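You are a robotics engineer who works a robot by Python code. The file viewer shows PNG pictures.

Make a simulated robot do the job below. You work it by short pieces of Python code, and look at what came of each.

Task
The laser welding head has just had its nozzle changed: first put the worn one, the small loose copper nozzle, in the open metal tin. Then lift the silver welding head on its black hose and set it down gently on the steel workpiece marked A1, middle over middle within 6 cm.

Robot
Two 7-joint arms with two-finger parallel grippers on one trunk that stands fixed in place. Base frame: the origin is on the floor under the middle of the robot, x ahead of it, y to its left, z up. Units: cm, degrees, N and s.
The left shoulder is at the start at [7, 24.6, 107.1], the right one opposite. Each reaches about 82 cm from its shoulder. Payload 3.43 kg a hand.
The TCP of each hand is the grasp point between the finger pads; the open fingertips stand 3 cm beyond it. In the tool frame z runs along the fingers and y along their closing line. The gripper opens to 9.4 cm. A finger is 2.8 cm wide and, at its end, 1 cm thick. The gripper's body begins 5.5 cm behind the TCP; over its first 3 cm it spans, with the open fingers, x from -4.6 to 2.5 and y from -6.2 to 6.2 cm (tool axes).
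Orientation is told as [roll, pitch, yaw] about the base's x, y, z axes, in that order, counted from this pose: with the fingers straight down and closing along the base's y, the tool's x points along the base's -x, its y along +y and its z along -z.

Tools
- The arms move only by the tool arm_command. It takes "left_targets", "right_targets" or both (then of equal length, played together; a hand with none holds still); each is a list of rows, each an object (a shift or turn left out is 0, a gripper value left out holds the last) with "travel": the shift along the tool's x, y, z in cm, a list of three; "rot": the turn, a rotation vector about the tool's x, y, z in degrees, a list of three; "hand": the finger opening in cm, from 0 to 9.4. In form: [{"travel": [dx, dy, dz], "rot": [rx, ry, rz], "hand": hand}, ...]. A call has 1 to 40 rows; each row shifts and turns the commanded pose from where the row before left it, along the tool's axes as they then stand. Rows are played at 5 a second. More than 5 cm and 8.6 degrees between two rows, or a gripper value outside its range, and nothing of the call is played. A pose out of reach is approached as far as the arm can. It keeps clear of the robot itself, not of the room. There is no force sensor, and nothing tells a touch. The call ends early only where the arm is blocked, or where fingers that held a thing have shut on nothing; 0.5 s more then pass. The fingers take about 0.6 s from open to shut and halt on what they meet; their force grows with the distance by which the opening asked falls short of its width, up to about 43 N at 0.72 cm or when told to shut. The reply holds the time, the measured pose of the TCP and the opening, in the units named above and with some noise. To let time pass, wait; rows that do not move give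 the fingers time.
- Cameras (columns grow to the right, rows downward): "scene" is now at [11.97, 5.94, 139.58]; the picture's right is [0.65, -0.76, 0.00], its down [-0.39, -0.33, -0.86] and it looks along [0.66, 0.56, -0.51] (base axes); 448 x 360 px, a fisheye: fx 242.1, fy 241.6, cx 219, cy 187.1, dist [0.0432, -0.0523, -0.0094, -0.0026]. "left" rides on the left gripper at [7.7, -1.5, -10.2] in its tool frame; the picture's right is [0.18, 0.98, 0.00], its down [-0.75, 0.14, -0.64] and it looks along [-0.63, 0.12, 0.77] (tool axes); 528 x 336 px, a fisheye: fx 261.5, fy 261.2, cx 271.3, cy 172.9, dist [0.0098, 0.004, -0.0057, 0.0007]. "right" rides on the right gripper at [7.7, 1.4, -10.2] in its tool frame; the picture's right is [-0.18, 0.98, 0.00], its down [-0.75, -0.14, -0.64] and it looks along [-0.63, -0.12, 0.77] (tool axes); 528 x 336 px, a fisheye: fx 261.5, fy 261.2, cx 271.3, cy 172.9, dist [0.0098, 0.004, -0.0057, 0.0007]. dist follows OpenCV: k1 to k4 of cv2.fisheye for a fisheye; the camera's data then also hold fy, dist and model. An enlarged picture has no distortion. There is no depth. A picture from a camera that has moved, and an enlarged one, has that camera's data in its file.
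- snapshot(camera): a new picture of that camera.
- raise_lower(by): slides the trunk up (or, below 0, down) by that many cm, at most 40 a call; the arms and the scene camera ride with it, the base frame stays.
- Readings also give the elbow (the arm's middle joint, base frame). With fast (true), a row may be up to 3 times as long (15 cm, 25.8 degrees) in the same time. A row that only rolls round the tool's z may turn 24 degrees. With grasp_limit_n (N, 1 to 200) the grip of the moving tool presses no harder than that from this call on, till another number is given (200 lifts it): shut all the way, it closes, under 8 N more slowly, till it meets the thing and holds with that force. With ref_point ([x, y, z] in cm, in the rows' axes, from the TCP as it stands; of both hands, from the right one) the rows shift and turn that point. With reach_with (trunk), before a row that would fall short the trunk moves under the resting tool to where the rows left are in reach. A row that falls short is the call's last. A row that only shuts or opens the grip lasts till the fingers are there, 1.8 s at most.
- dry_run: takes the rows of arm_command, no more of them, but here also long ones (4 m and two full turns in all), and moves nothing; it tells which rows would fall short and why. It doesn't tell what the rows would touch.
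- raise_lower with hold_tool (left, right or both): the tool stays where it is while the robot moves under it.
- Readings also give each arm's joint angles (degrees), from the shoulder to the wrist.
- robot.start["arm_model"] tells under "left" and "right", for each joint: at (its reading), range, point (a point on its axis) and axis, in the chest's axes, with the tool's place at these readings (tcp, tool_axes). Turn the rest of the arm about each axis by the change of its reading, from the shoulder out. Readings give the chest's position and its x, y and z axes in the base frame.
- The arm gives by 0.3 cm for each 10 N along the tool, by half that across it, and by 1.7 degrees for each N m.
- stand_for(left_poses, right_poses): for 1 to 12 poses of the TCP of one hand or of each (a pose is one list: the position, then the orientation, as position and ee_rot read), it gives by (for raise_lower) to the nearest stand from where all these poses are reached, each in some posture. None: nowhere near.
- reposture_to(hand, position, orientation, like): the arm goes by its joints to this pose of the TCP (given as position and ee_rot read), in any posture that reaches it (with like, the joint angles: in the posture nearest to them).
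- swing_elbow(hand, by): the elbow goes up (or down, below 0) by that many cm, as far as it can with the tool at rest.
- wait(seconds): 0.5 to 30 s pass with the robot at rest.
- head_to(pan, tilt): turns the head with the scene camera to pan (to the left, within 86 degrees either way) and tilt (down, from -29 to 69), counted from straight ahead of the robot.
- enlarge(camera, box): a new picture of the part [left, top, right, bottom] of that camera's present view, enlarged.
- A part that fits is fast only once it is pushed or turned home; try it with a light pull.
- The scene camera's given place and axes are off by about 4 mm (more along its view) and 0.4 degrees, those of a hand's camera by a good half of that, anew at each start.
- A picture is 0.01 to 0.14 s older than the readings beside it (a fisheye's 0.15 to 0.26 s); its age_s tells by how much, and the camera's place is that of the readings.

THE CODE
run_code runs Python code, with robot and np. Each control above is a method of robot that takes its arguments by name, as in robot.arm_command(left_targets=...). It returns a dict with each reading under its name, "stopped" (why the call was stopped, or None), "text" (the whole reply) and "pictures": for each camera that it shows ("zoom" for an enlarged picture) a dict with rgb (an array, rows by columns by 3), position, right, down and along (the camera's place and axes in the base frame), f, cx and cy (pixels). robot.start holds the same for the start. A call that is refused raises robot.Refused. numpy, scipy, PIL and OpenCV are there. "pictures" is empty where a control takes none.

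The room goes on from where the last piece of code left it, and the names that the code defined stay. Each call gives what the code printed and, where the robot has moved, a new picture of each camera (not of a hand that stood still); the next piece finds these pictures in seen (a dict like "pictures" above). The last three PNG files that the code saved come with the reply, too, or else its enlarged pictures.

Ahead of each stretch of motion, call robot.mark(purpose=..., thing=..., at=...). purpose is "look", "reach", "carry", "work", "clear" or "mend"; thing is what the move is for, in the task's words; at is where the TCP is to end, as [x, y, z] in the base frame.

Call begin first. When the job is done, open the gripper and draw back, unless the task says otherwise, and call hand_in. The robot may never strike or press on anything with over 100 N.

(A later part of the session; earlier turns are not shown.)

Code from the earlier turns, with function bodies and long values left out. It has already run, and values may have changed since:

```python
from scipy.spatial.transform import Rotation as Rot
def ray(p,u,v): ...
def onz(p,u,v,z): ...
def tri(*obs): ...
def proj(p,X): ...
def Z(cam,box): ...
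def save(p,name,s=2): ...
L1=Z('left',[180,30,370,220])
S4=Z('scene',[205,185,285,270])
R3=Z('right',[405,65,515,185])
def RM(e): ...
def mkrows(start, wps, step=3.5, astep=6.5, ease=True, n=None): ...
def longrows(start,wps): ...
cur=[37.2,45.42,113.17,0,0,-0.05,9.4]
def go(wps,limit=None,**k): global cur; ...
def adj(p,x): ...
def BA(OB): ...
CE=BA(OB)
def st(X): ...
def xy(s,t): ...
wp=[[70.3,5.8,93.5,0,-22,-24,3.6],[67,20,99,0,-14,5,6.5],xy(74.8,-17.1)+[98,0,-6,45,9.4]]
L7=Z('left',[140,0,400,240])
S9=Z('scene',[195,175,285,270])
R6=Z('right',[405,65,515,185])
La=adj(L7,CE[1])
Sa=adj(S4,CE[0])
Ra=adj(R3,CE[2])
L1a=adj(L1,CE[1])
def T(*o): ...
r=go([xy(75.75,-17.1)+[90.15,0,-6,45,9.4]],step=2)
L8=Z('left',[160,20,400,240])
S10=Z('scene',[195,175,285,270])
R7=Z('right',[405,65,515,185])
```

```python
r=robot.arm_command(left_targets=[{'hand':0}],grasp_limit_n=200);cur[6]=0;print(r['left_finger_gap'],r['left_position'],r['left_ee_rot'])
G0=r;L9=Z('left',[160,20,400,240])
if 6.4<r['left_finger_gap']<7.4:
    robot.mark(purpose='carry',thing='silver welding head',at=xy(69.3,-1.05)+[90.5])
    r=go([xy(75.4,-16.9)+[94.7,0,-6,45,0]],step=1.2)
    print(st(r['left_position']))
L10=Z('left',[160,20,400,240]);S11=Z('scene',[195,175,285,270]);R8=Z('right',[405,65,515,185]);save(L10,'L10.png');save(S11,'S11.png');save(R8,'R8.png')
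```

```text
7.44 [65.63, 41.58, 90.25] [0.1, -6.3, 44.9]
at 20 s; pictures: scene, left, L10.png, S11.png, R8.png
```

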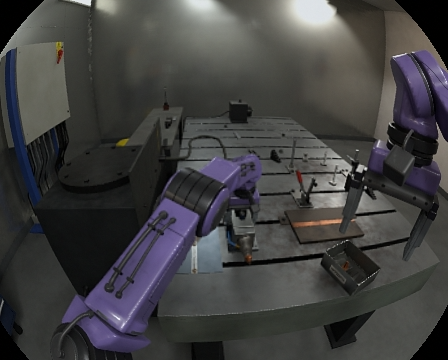

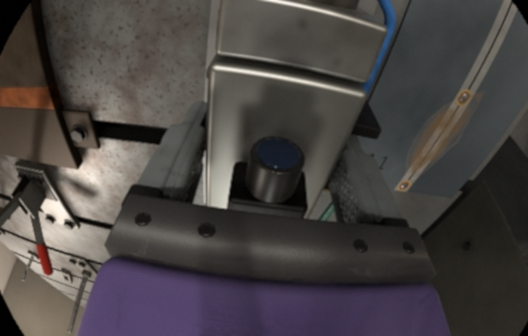

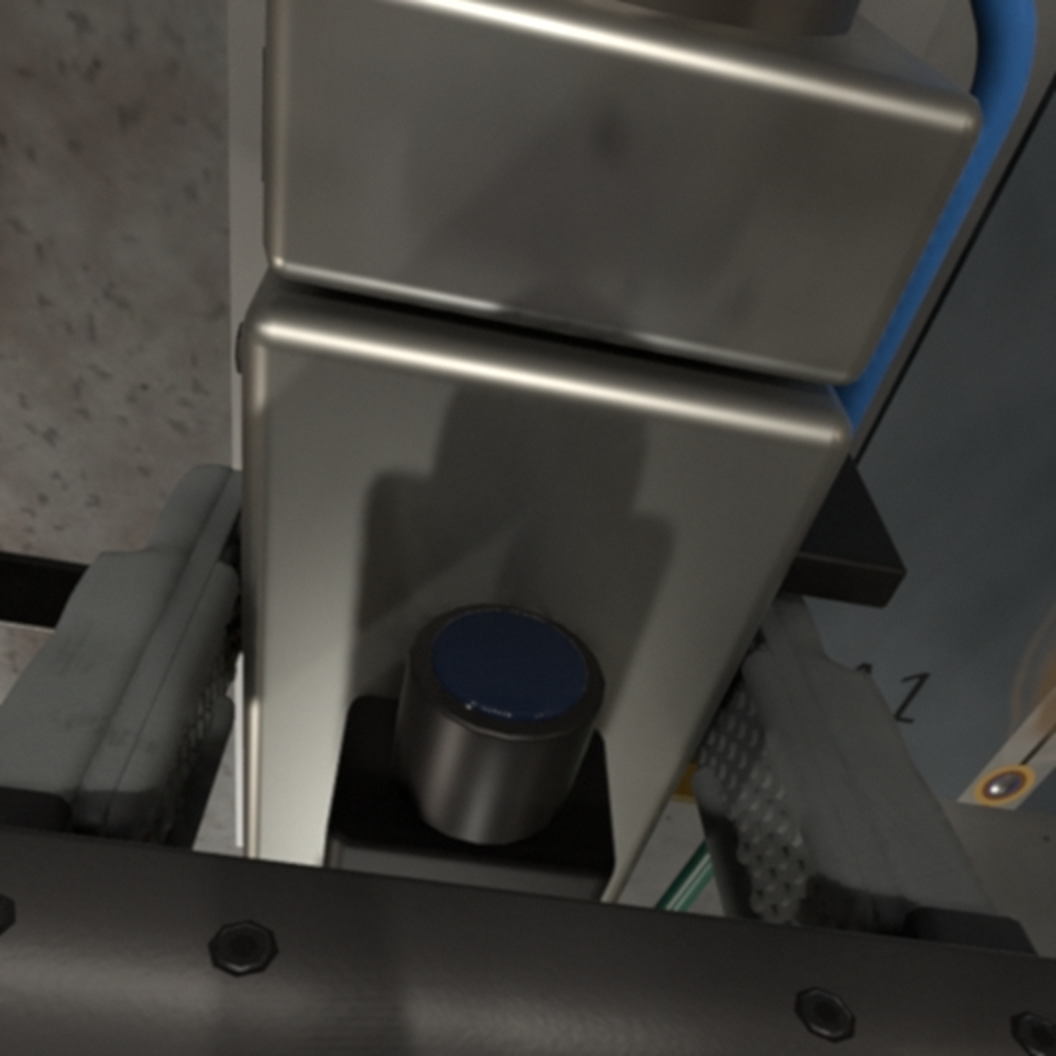

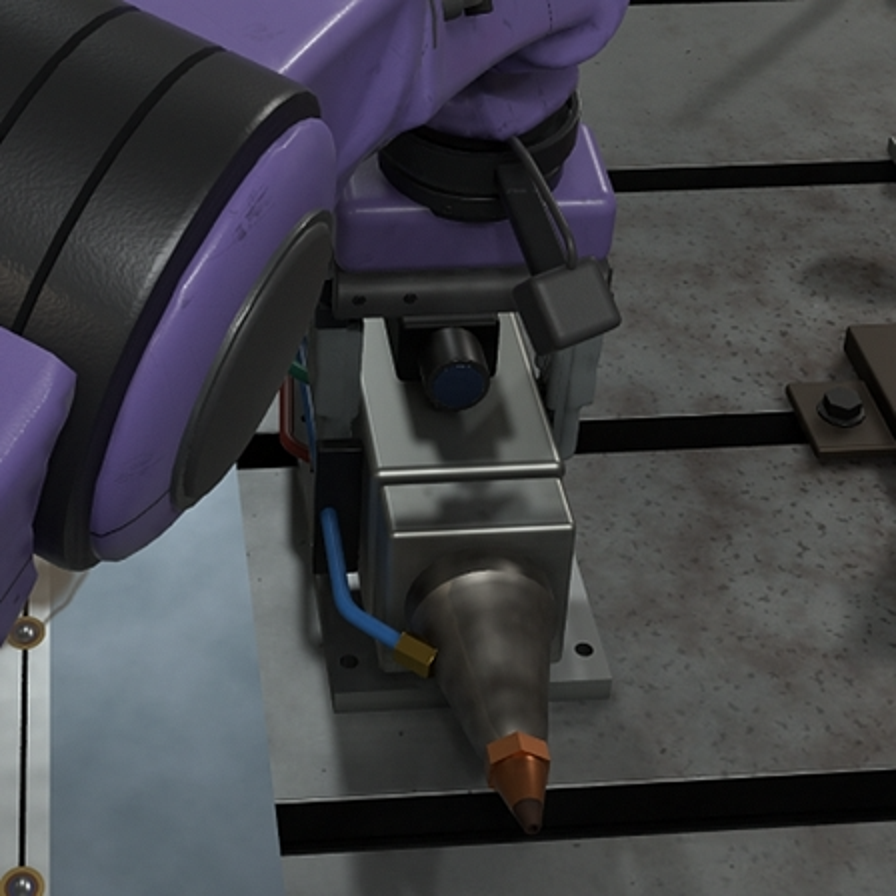

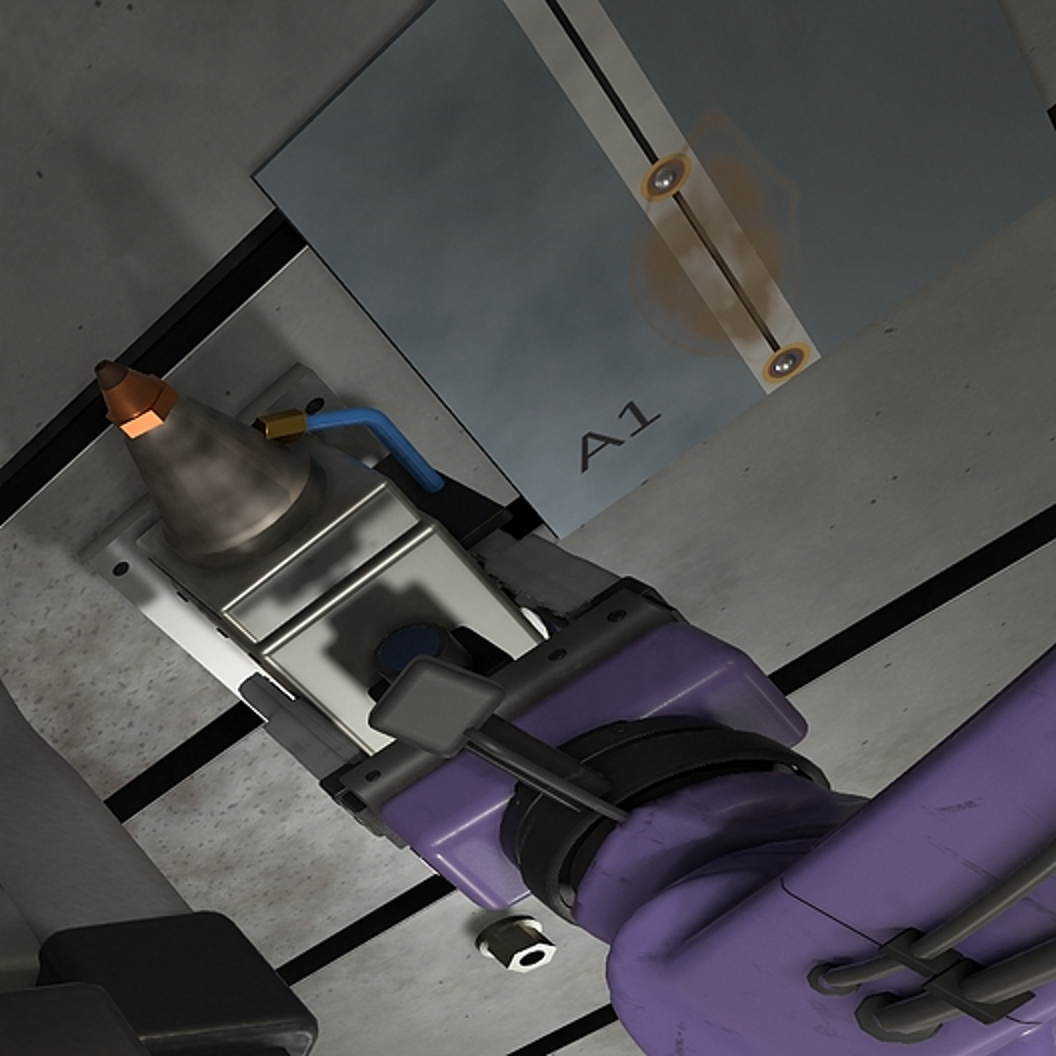

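```python
robot.mark(purpose='carry',thing='silver welding head',at=xy(69.3,-1.05)+[90.5])
r=go([xy(75.4,-16.9)+[94.7,0,-6,45,0]],step=1.2)
print(st(r['left_position']))
L11=Z('left',[160,20,400,240]);S12=Z('scene',[195,175,285,270]);R9=Z('right',[405,65,515,185]);save(L11,'L11.png');save(S12,'S12.png');save(R9,'R9.png')
```

```text
6 rows time: 21.6
left_position: [65.61, 41.6, 94.14]
left_ee_rot: [0.1, -6.2, 44.9]
left_finger_gap: 7.43
left_joint angles: [122.8, 7.1, -19.4, 50.2, 32.9, -80.1, 48.5]
left_elbow: [32.81, 29.39, 120.46]
right_position: [42.71, 2.94, 121.06]
right_ee_rot: [-0.2, 0.2, -0.1]
right_finger_gap: 9.39
right_joint angles: [147.7, 3.4, 68.0, 66.2, 103.3, 126.9, -167.9]
right_elbow: [23.66, -23.61, 130.85]
left joints allow a turn about the tool's z of: [250.0, -130.0]
trunk travel left (down, up): [-65.1, 18.9]
chest position: [0.39, 0.27, 107.04]
chest axes: [[1.0, 0.0001, -0.0039], [-0.0001, 1.0, -0.0027], [0.0039, 0.0027, 1.0]]
head pan, tilt: [40.5, 30.4]
[ 75.81 -16.98  94.14]
at 22 s; pictures: scene, right, left, L11.png, S12.png, R9.png
```

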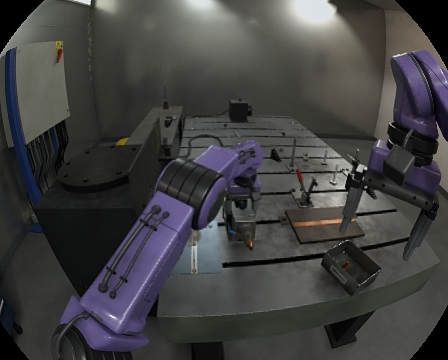

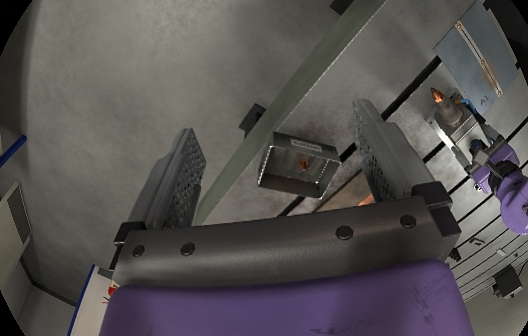

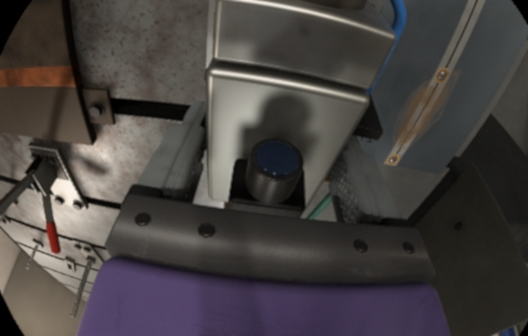

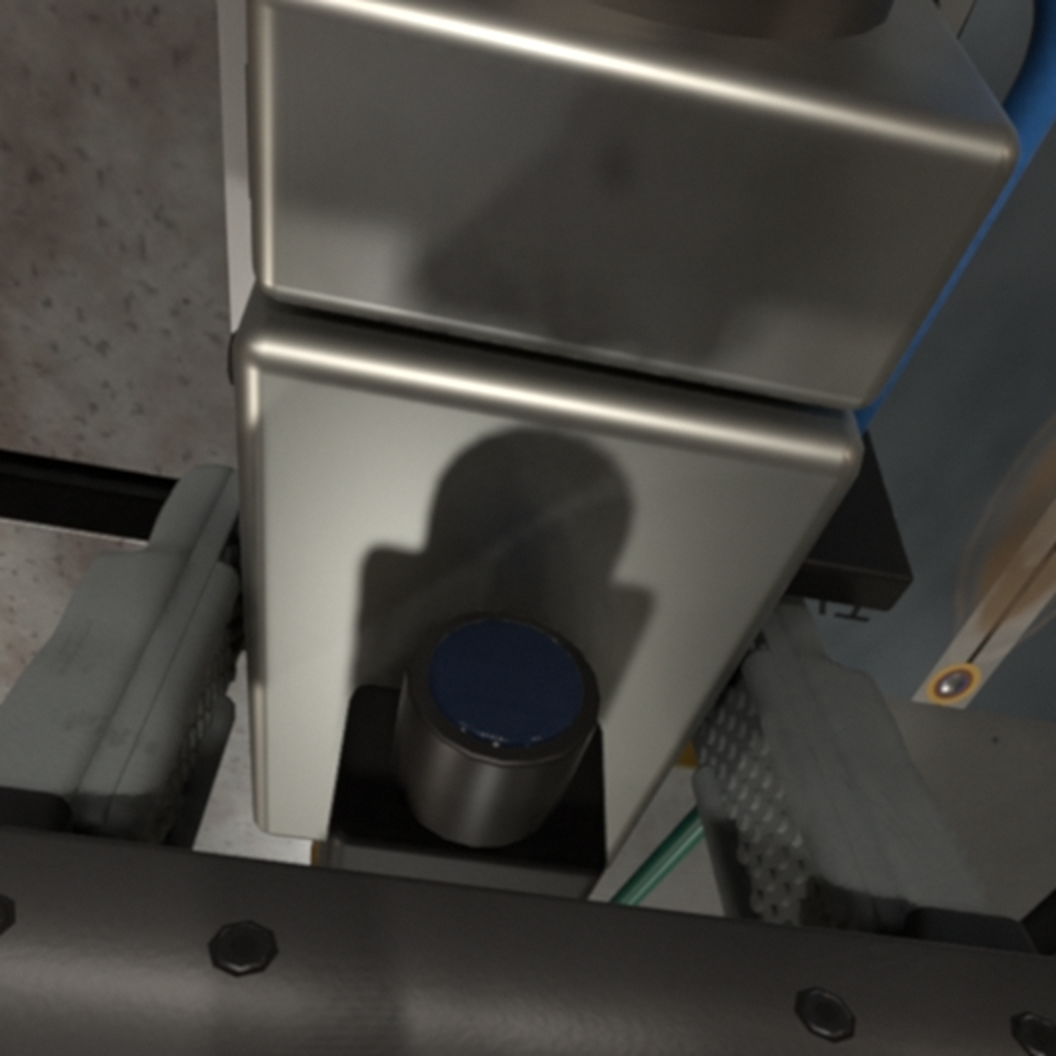

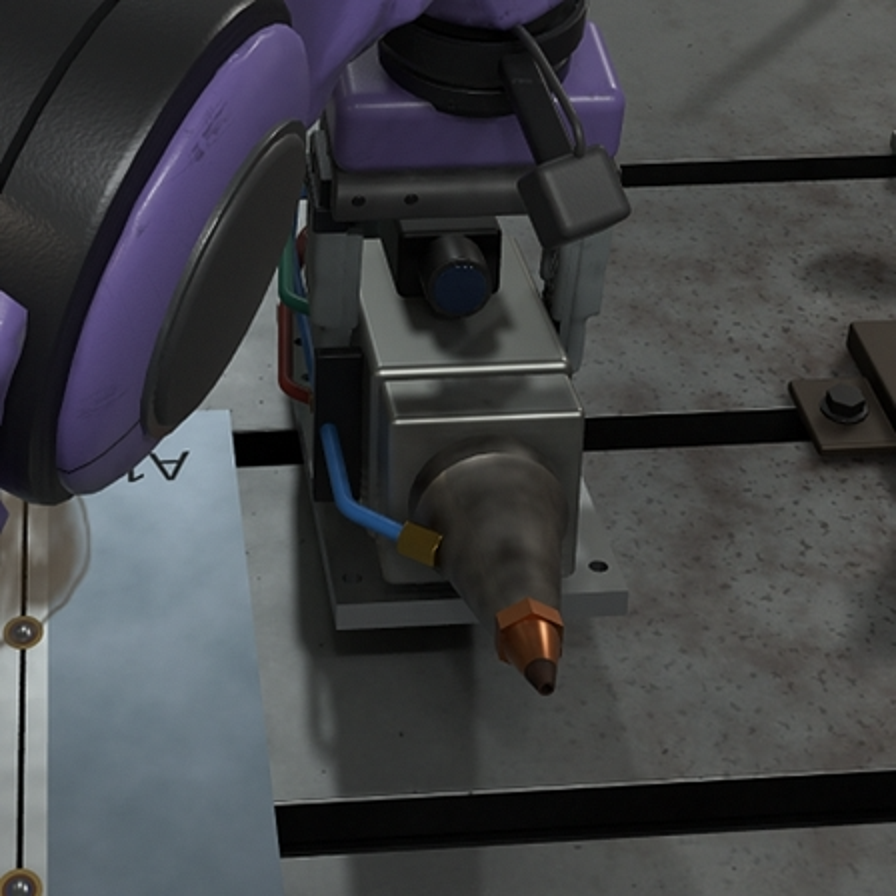

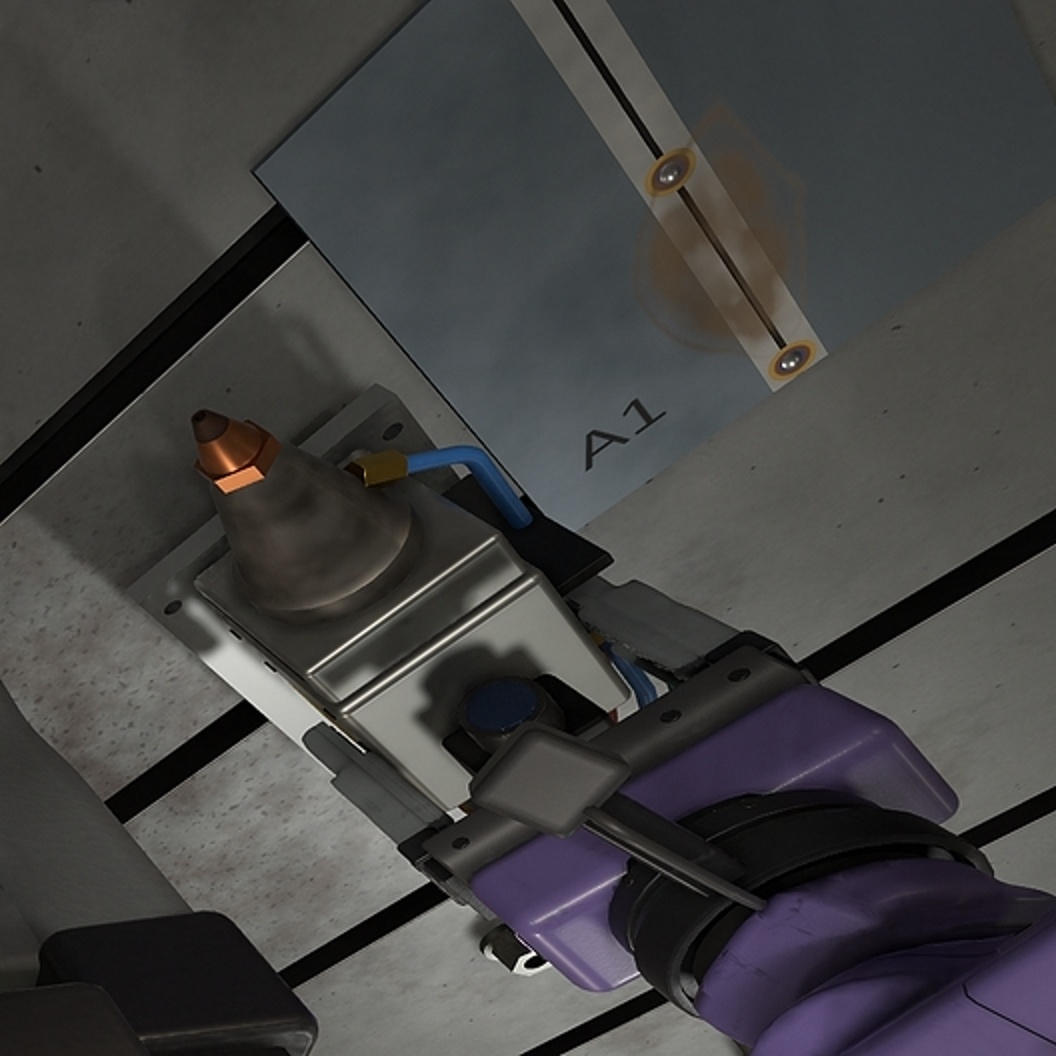

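```python
Sb=adj(S12,CE[0]);Rb=adj(R9,CE[2])
A=[T((Sa,492,822),(Ra,104,364))[0],T((Sa,548,622),(Ra,121,569))[0],T((Sa,286,636),(Ra,315,405))[0],T((Sa,406,327),(Ra,409,649))[0],T((Sa,333,490),(Ra,386,482))[0]]
B=[T((Sb,548,688),(Rb,201,414))[0],T((Sb,598,566),(Rb,173,607))[0],T((Sb,352,578),(Rb,393,431))[0],T((Sb,461,290),(Rb,501,705))[0],T((Sb,395,417),(Rb,499,535))[0]]
A=np.array(A);B=np.array(B);print(A,B)
def rigid(A,B):
    Rr,_=Rot.align_vectors(B-B.mean(0),A-A.mean(0));print('rot',Rr.as_rotvec(degrees=True).round(1));return lambda X:(Rr.apply(np.array(X)-A.mean(0))+B.mean(0)).round(2)
f=rigid(A,B)
print('rear edge',f([90,-17,81.9]),'front edge',f([67.5,-17,81.9]),'grip',f([75.8,-17,88.5]),'hose',f([99,-17,86.4]))
S13=Z('scene',[140,100,300,260]);save(S13,'S13.png');R10=Z('right',[440,120,528,260]);save(R10,'R10.png')
```

```text
[[ 57.71 -16.98  86.69]
 [ 68.91 -21.32  82.86]
 [ 68.8  -12.71  82.95]
 [ 74.1  -17.03  91.11]
 [ 68.08 -13.9   89.6 ]] [[ 57.53 -16.87  92.96]
 [ 68.1  -21.16  87.62]
 [ 68.01 -12.57  87.72]
 [ 73.96 -16.89  95.4 ]
 [ 67.93 -13.77  94.7 ]]
rot [0.3 6.5 0.2]
rear edge [ 88.9  -16.76  84.41] front edge [ 66.55 -16.84  86.97] grip [ 75.55 -16.85  92.58] hose [ 98.36 -16.75  87.85]
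at 22 s; pictures: S13.png, R10.png
```

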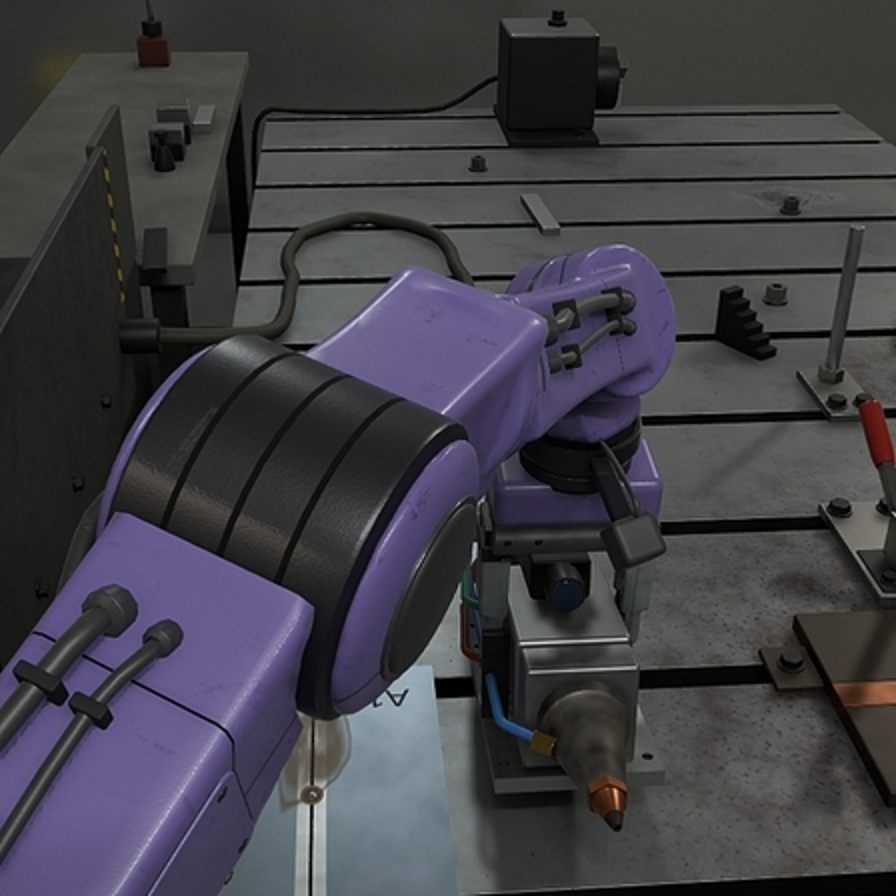

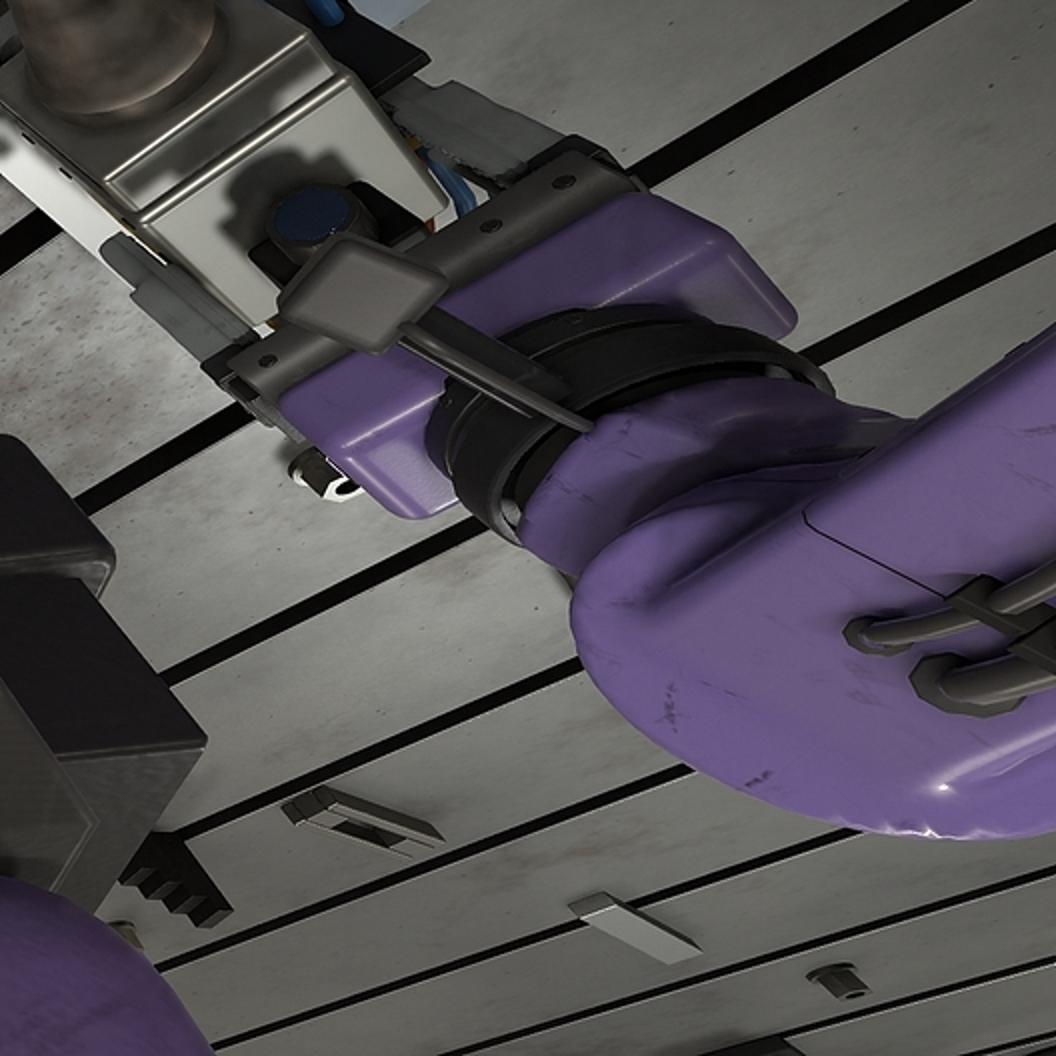

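```python
r=go([xy(73.3,-10.5)+[95.6,0,-6,45,0],xy(69.3,-1.1)+[94.4,0,-6,45,0]],step=1.8)
print(st(r['left_position']))
L12=Z('left',[130,0,430,240]);S14=Z('scene',[150,190,245,285]);R11=Z('right',[420,10,528,140]);save(L12,'L12.png');save(S14,'S14.png');save(R11,'R11.png')
```

```text
12 rows time: 24.4
left_position: [50.11, 48.51, 94.09]
left_ee_rot: [-0.4, -6.6, 43.7]
left_finger_gap: 7.43
left_joint angles: [148.7, 8.5, -29.5, 93.9, 24.5, -56.4, 23.8]
left_elbow: [24.24, 29.93, 129.9]
right_position: [42.63, 2.95, 121.0]
right_ee_rot: [-0.3, 0.2, -0.1]
right_finger_gap: 9.39
right_joint angles: [147.7, 3.5, 68.0, 66.3, 103.3, 126.8, -167.8]
right_elbow: [23.83, -23.78, 130.94]
left joints allow a turn about the tool's z of: [260.0, -160.0]
trunk travel left (down, up): [-65.1, 18.9]
chest position: [0.32, 0.18, 107.25]
chest axes: [[1.0, -0.0001, -0.0033], [0.0001, 1.0, -0.0032], [0.0033, 0.0032, 1.0]]
head pan, tilt: [40.5, 30.4]
[69.73 -1.13 94.09]
at 24 s; pictures: scene, left, L12.png, S14.png, R11.png
```

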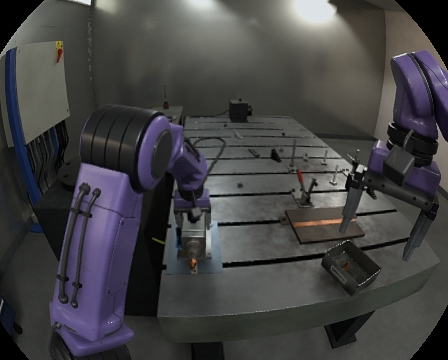

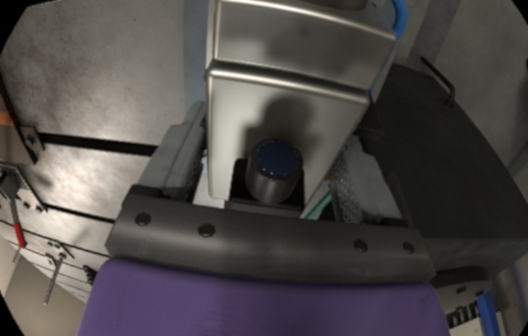

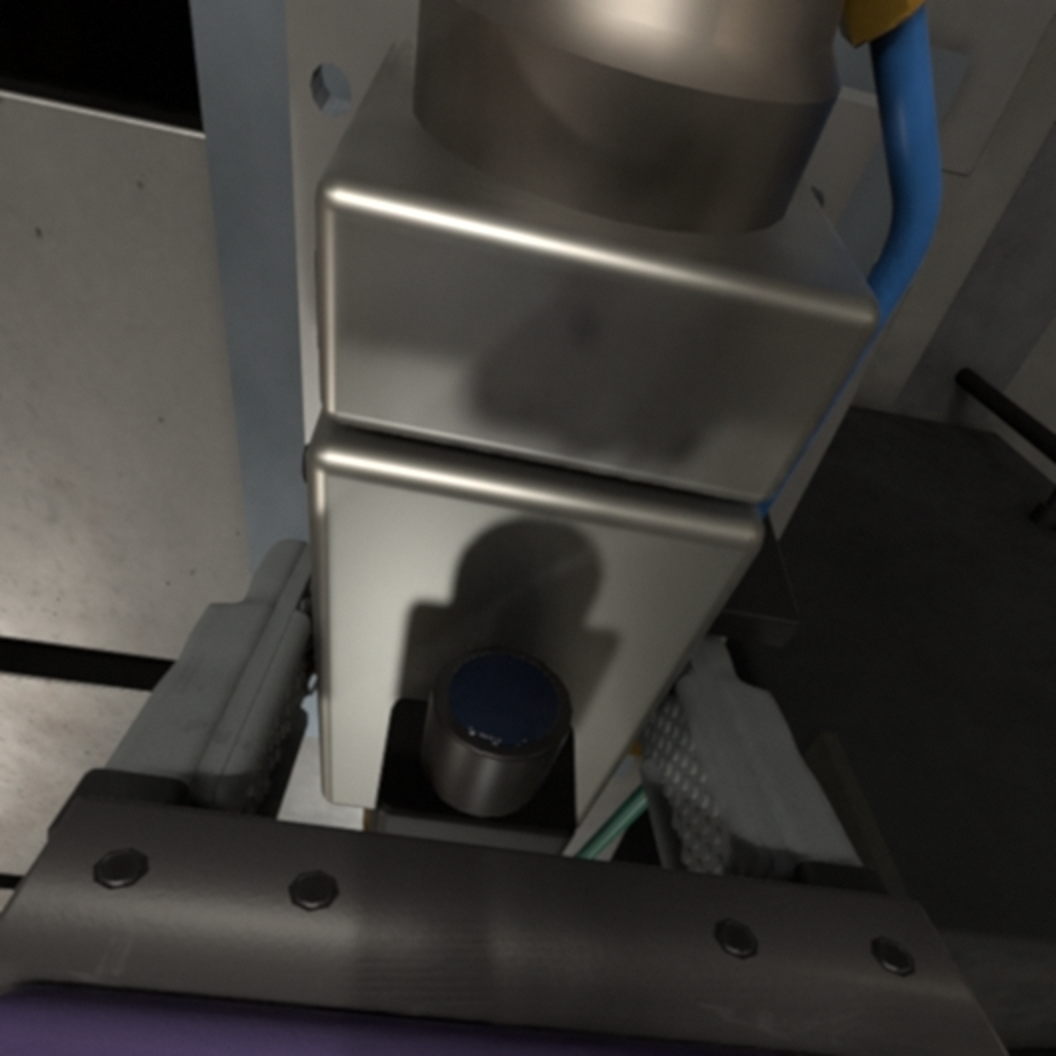

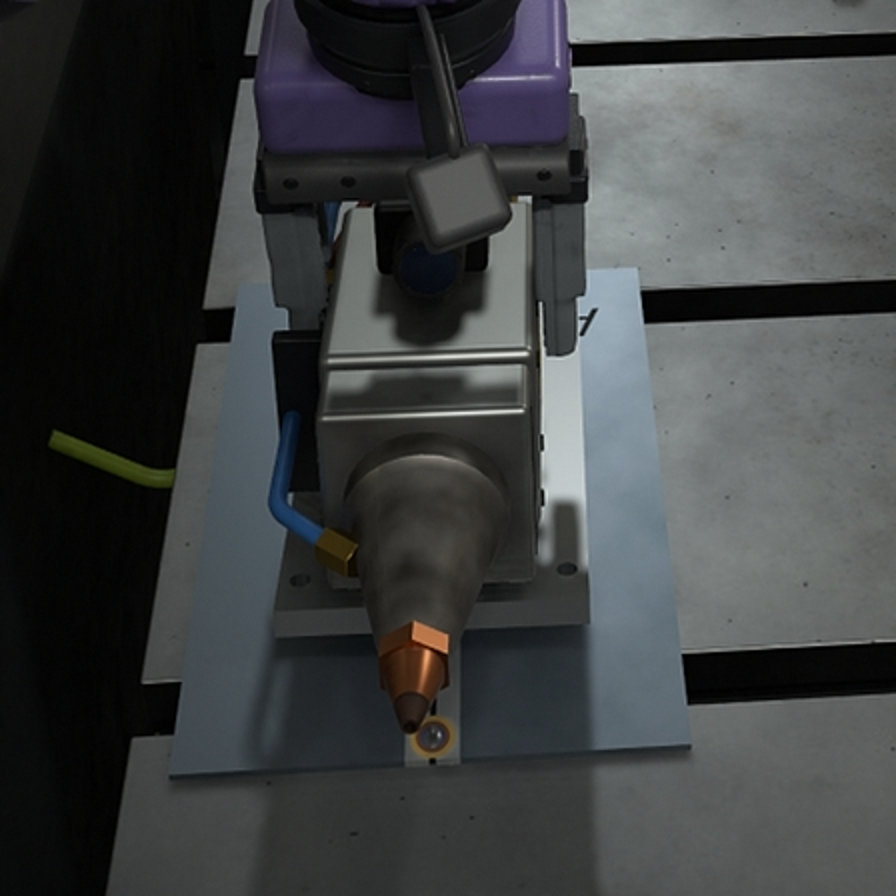

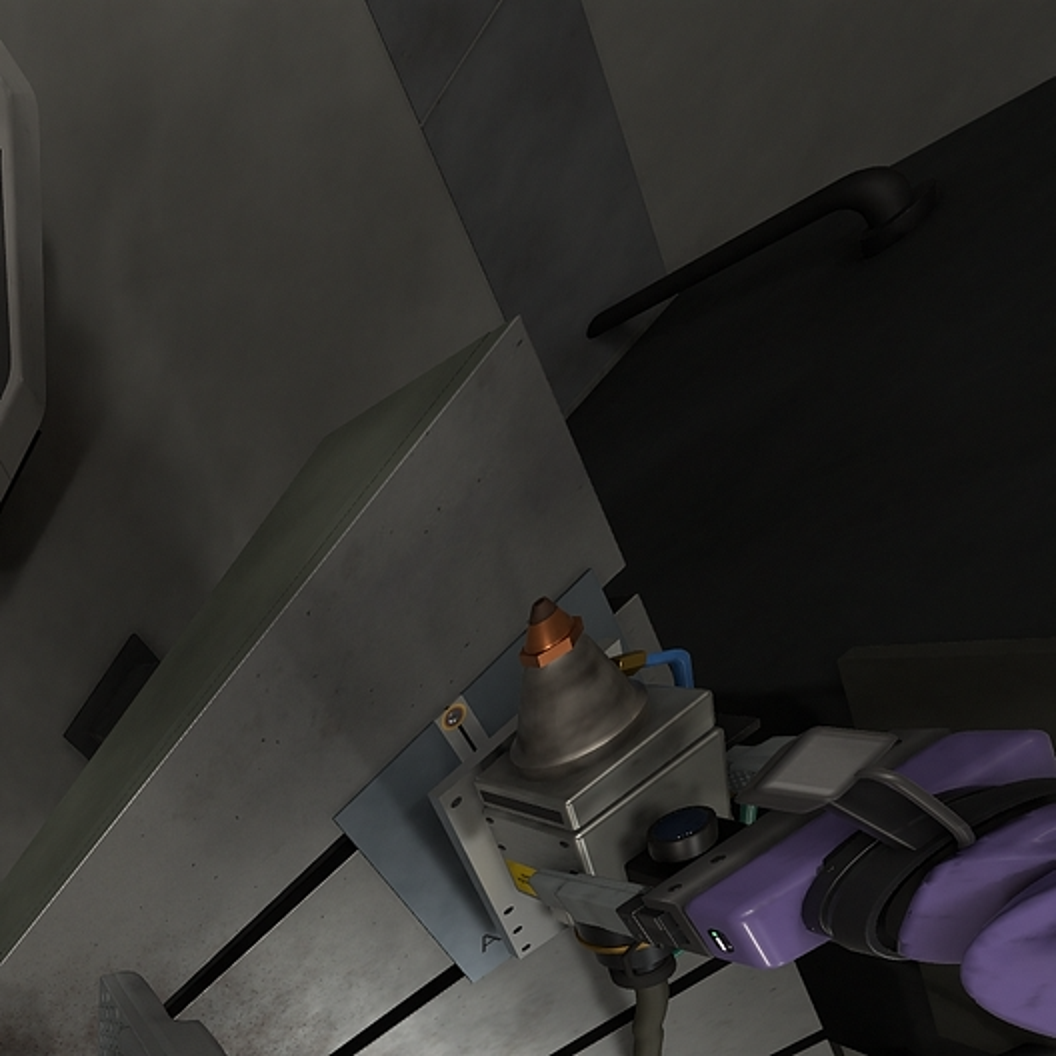

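```python
w1=xy(68.8,-1.05)+[91.4,0,-11.5,45,0];w2=xy(68.95,-1.0)+[90.35,0,-12,45,0]
rows=mkrows(cur,[w1],step=.8,astep=2)+mkrows(w1,[w2],n=4,ease=False)
r=robot.arm_command(left_targets=rows);cur=w2;print(r['text']);print(st(r['left_position']))
S15=Z('scene',[150,190,245,285]);R12=Z('right',[440,25,525,120]);save(S15,'S15.png');save(R12,'R12.png')
```

```text
time: 26.8
left_position: [49.49, 48.08, 90.83]
left_ee_rot: [0.0, -12.1, 44.1]
left_finger_gap: 7.43
left_joint angles: [147.0, 6.9, -28.9, 100.4, 21.8, -41.8, 19.6]
left_elbow: [24.81, 29.29, 129.46]
right_position: [42.41, 2.65, 121.04]
right_ee_rot: [-0.1, 0.1, -0.2]
right_finger_gap: 9.39
right_joint angles: [147.6, 3.5, 68.1, 66.4, 103.3, 126.7, -167.7]
right_elbow: [23.42, -23.61, 131.12]
left joints allow a turn about the tool's z of: [260.0, -170.0]
trunk travel left (down, up): [-65.1, 18.9]
chest position: [0.23, 0.14, 107.13]
chest axes: [[1.0, -0.0001, -0.0012], [0.0001, 1.0, -0.0008], [0.0012, 0.0008, 1.0]]
head pan, tilt: [40.5, 30.4]
[68.99 -1.   90.83]
at 27 s; pictures: scene, left, S15.png, R12.png
```

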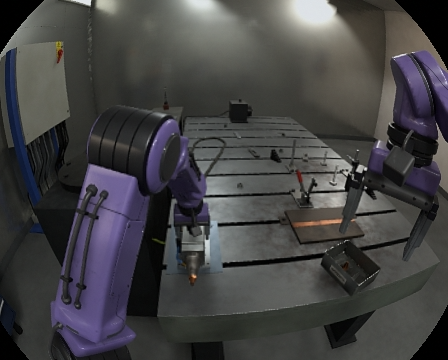

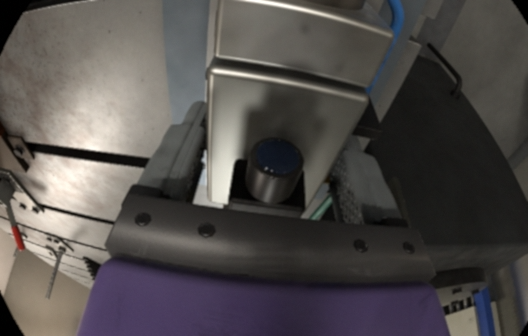

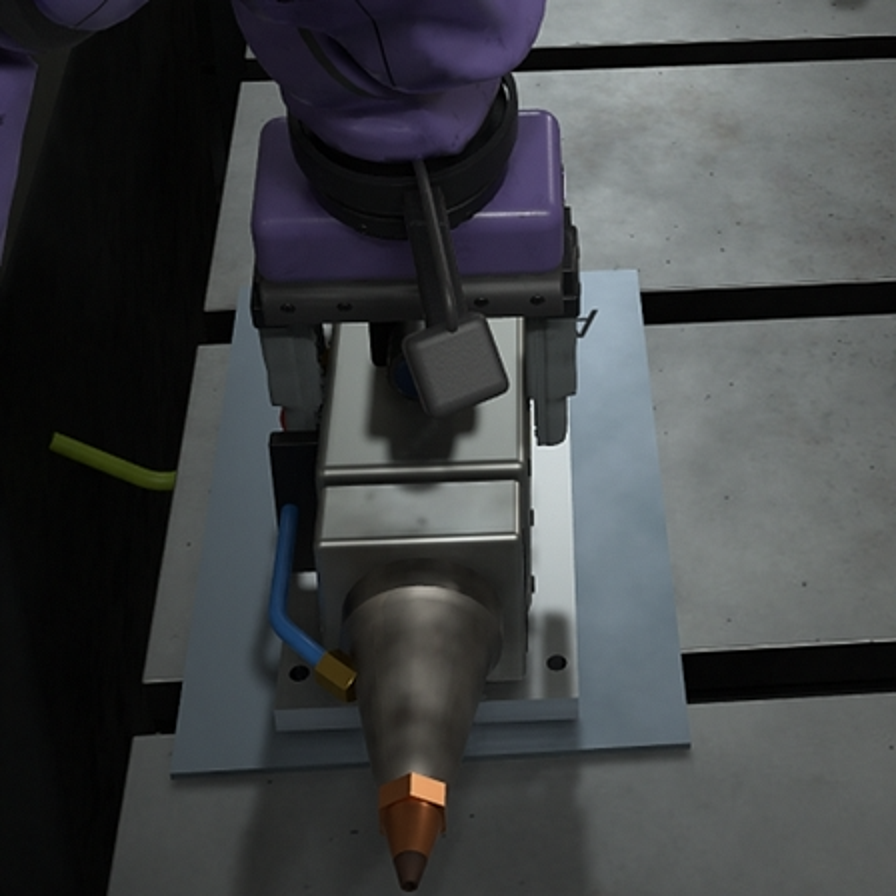

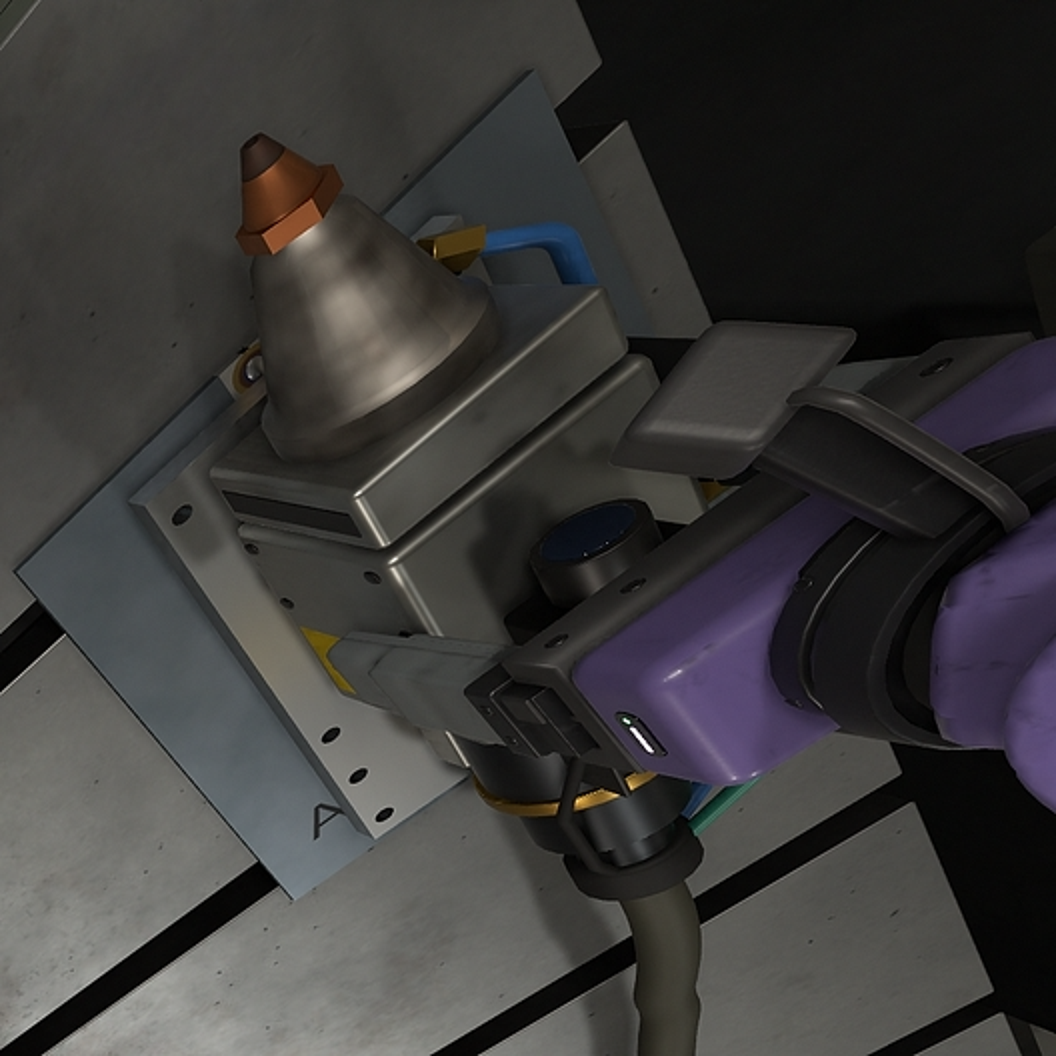

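```python
Sc=adj(S15,CE[0]);Rc=adj(R12,CE[2])
print('tip',T((Sc,409,885),(Rc,254,141)),'holeR',T((Sc,556,662),(Rc,182,515)),'corner',T((Sc,579,697),(Rc,144,504)),'plate nr',T((Sc,690,743),(Rc,18,572)),'plate nl',T((Sc,171,773),(Rc,534,71)))
print('rear',st(onz(Rc,376/2,838/2,83.2)),'plate fr',T((Sc,638,269),(Rc,295,899)))
print('ftR',T((Sc,518,538),(Rc,359,494)),'was',T((Sa,536,484),(Ra,223,612)))
print(robot.snapshot(camera='left').get('text'))
```

```text
tip (array([51.07, -0.75, 87.22]), [0.01, 0.01]) holeR (array([61.93, -5.25, 83.48]), [0.03, 0.03]) corner (array([60.24, -5.95, 83.68]), [0.04, 0.04]) plate nr (array([59.35, -9.53, 82.27]), [0.01, 0.01]) plate nl (array([59.39,  7.38, 82.26]), [0.01, 0.01])
rear [82.73 -6.34 83.2 ] plate fr (array([83.76, -9.6 , 82.57]), [0.06, 0.06])
ftR (array([61.05, -4.12, 90.32]), [0.04, 0.04]) was (array([ 68.07, -20.17,  89.58]), [0.03, 0.03])
taken
at 27 s; pictures: none, as the robot has not moved
```

```python
Ln=robot.snapshot(camera='left')['pictures']['left'];print(Ln['position'],seen['left']['position'],r['pictures'].get('left',{}).get('position'),L9['position'],L8['position'])
print(S15['position'],S14['position'],S11['position'],R12['position'],R11['position'],R8['position'])
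S16=Z('scene',[190,250,228,282]);save(S16,'S16.png');R13=Z('right',[436,40,500,120]);save(R13,'R13.png')
```

```text
[43.56 40.36 99.22] [43.56 40.36 99.22] None [60.43 34.38 99.41] [60.41 34.39 99.52]
[ 12.11   6.03 139.59] [ 12.37   6.34 139.52] [ 11.96   5.93 139.56] [ 34.79   4.16 131.28] [ 35.03   4.49 131.24] [ 34.67   4.02 131.35]
at 27 s; pictures: S16.png, R13.png
```

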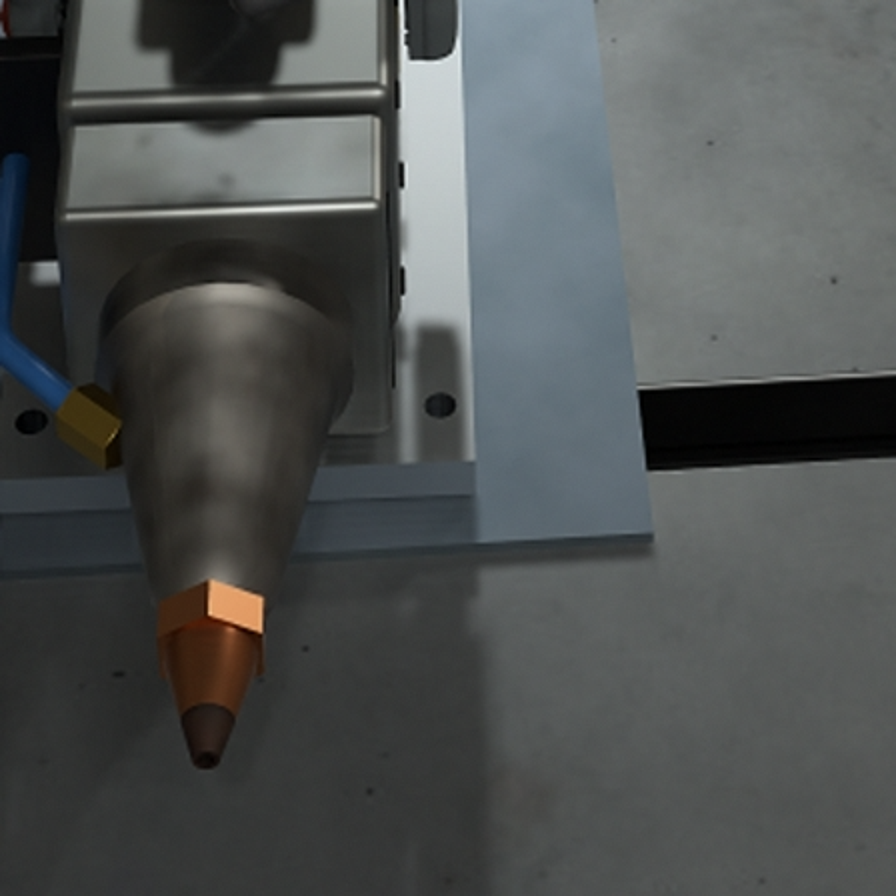

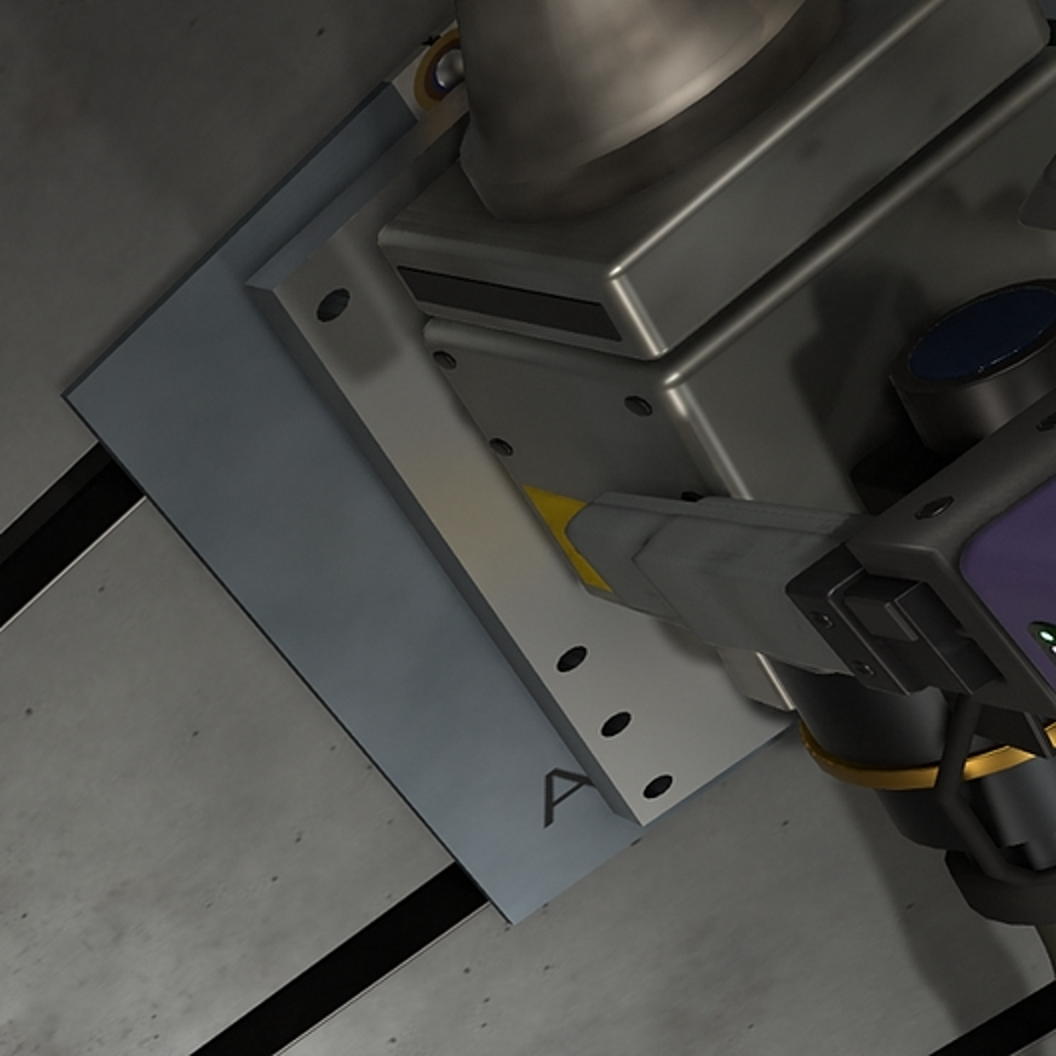

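```python
r=go([xy(68.95,-1.0)+[90.05,0,-12,45,0]],n=2,ease=False)
if r['left_position'][2]>90.25:
    robot.mark(purpose='clear',thing='silver welding head',at=xy(64,-1)+[108])
    r=robot.arm_command(left_targets=[{'hand':7.6},{'hand':8.5},{'hand':9.4}]);cur[6]=9.4;print(r['text'])
S17=Z('scene',[150,190,245,285]);R14=Z('right',[440,25,525,120]);L13=Z('left',[160,20,400,240]);save(S17,'S17.png');save(R14,'R14.png');save(L13,'L13.png')
```

```text
2 rows time: 27.6
left_position: [49.47, 48.09, 90.82]
left_ee_rot: [-0.1, -12.2, 44.1]
left_finger_gap: 7.43
left_joint angles: [147.0, 7.1, -28.8, 100.4, 21.8, -41.6, 19.5]
left_elbow: [24.78, 29.49, 129.69]
right_position: [42.35, 2.73, 121.08]
right_ee_rot: [-0.1, 0.1, -0.1]
right_finger_gap: 9.39
right_joint angles: [147.6, 3.5, 68.1, 66.4, 103.3, 126.7, -167.7]
right_elbow: [23.43, -23.54, 130.99]
left joints allow a turn about the tool's z of: [260.0, -170.0]
trunk travel left (down, up): [-65.1, 18.9]
chest position: [0.18, 0.11, 107.12]
chest axes: [[1.0, -0.0001, -0.0006], [0.0001, 1.0, -0.0005], [0.0006, 0.0005, 1.0]]
head pan, tilt: [40.5, 30.4]
time: 28.7
left_position: [49.48, 48.12, 90.32]
left_ee_rot: [0.3, -12.2, 44.9]
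left_finger_gap: 9.39
left_joint angles: [145.9, 6.8, -28.8, 100.1, 22.0, -41.3, 20.4]
left_elbow: [25.18, 29.5, 129.38]
right_position: [42.33, 2.67, 121.14]
right_ee_rot: [0.1, -0.1, 0.0]
right_finger_gap: 9.39
right_joint angles: [147.6, 3.5, 68.0, 66.4, 103.3, 126.8, -167.7]
right_elbow: [23.63, -23.5, 131.01]
left joints allow a turn about the tool's z of: [260.0, -170.0]
trunk travel left (down, up): [-65.1, 18.9]
chest position: [-0.13, 0.09, 107.03]
chest axes: [[1.0, -0.0002, 0.0002], [0.0002, 1.0, 0.0], [-0.0002, 0.0, 1.0]]
head pan, tilt: [40.5, 30.4]
at 29 s; pictures: scene, left, S17.png, R14.png, L13.png
```

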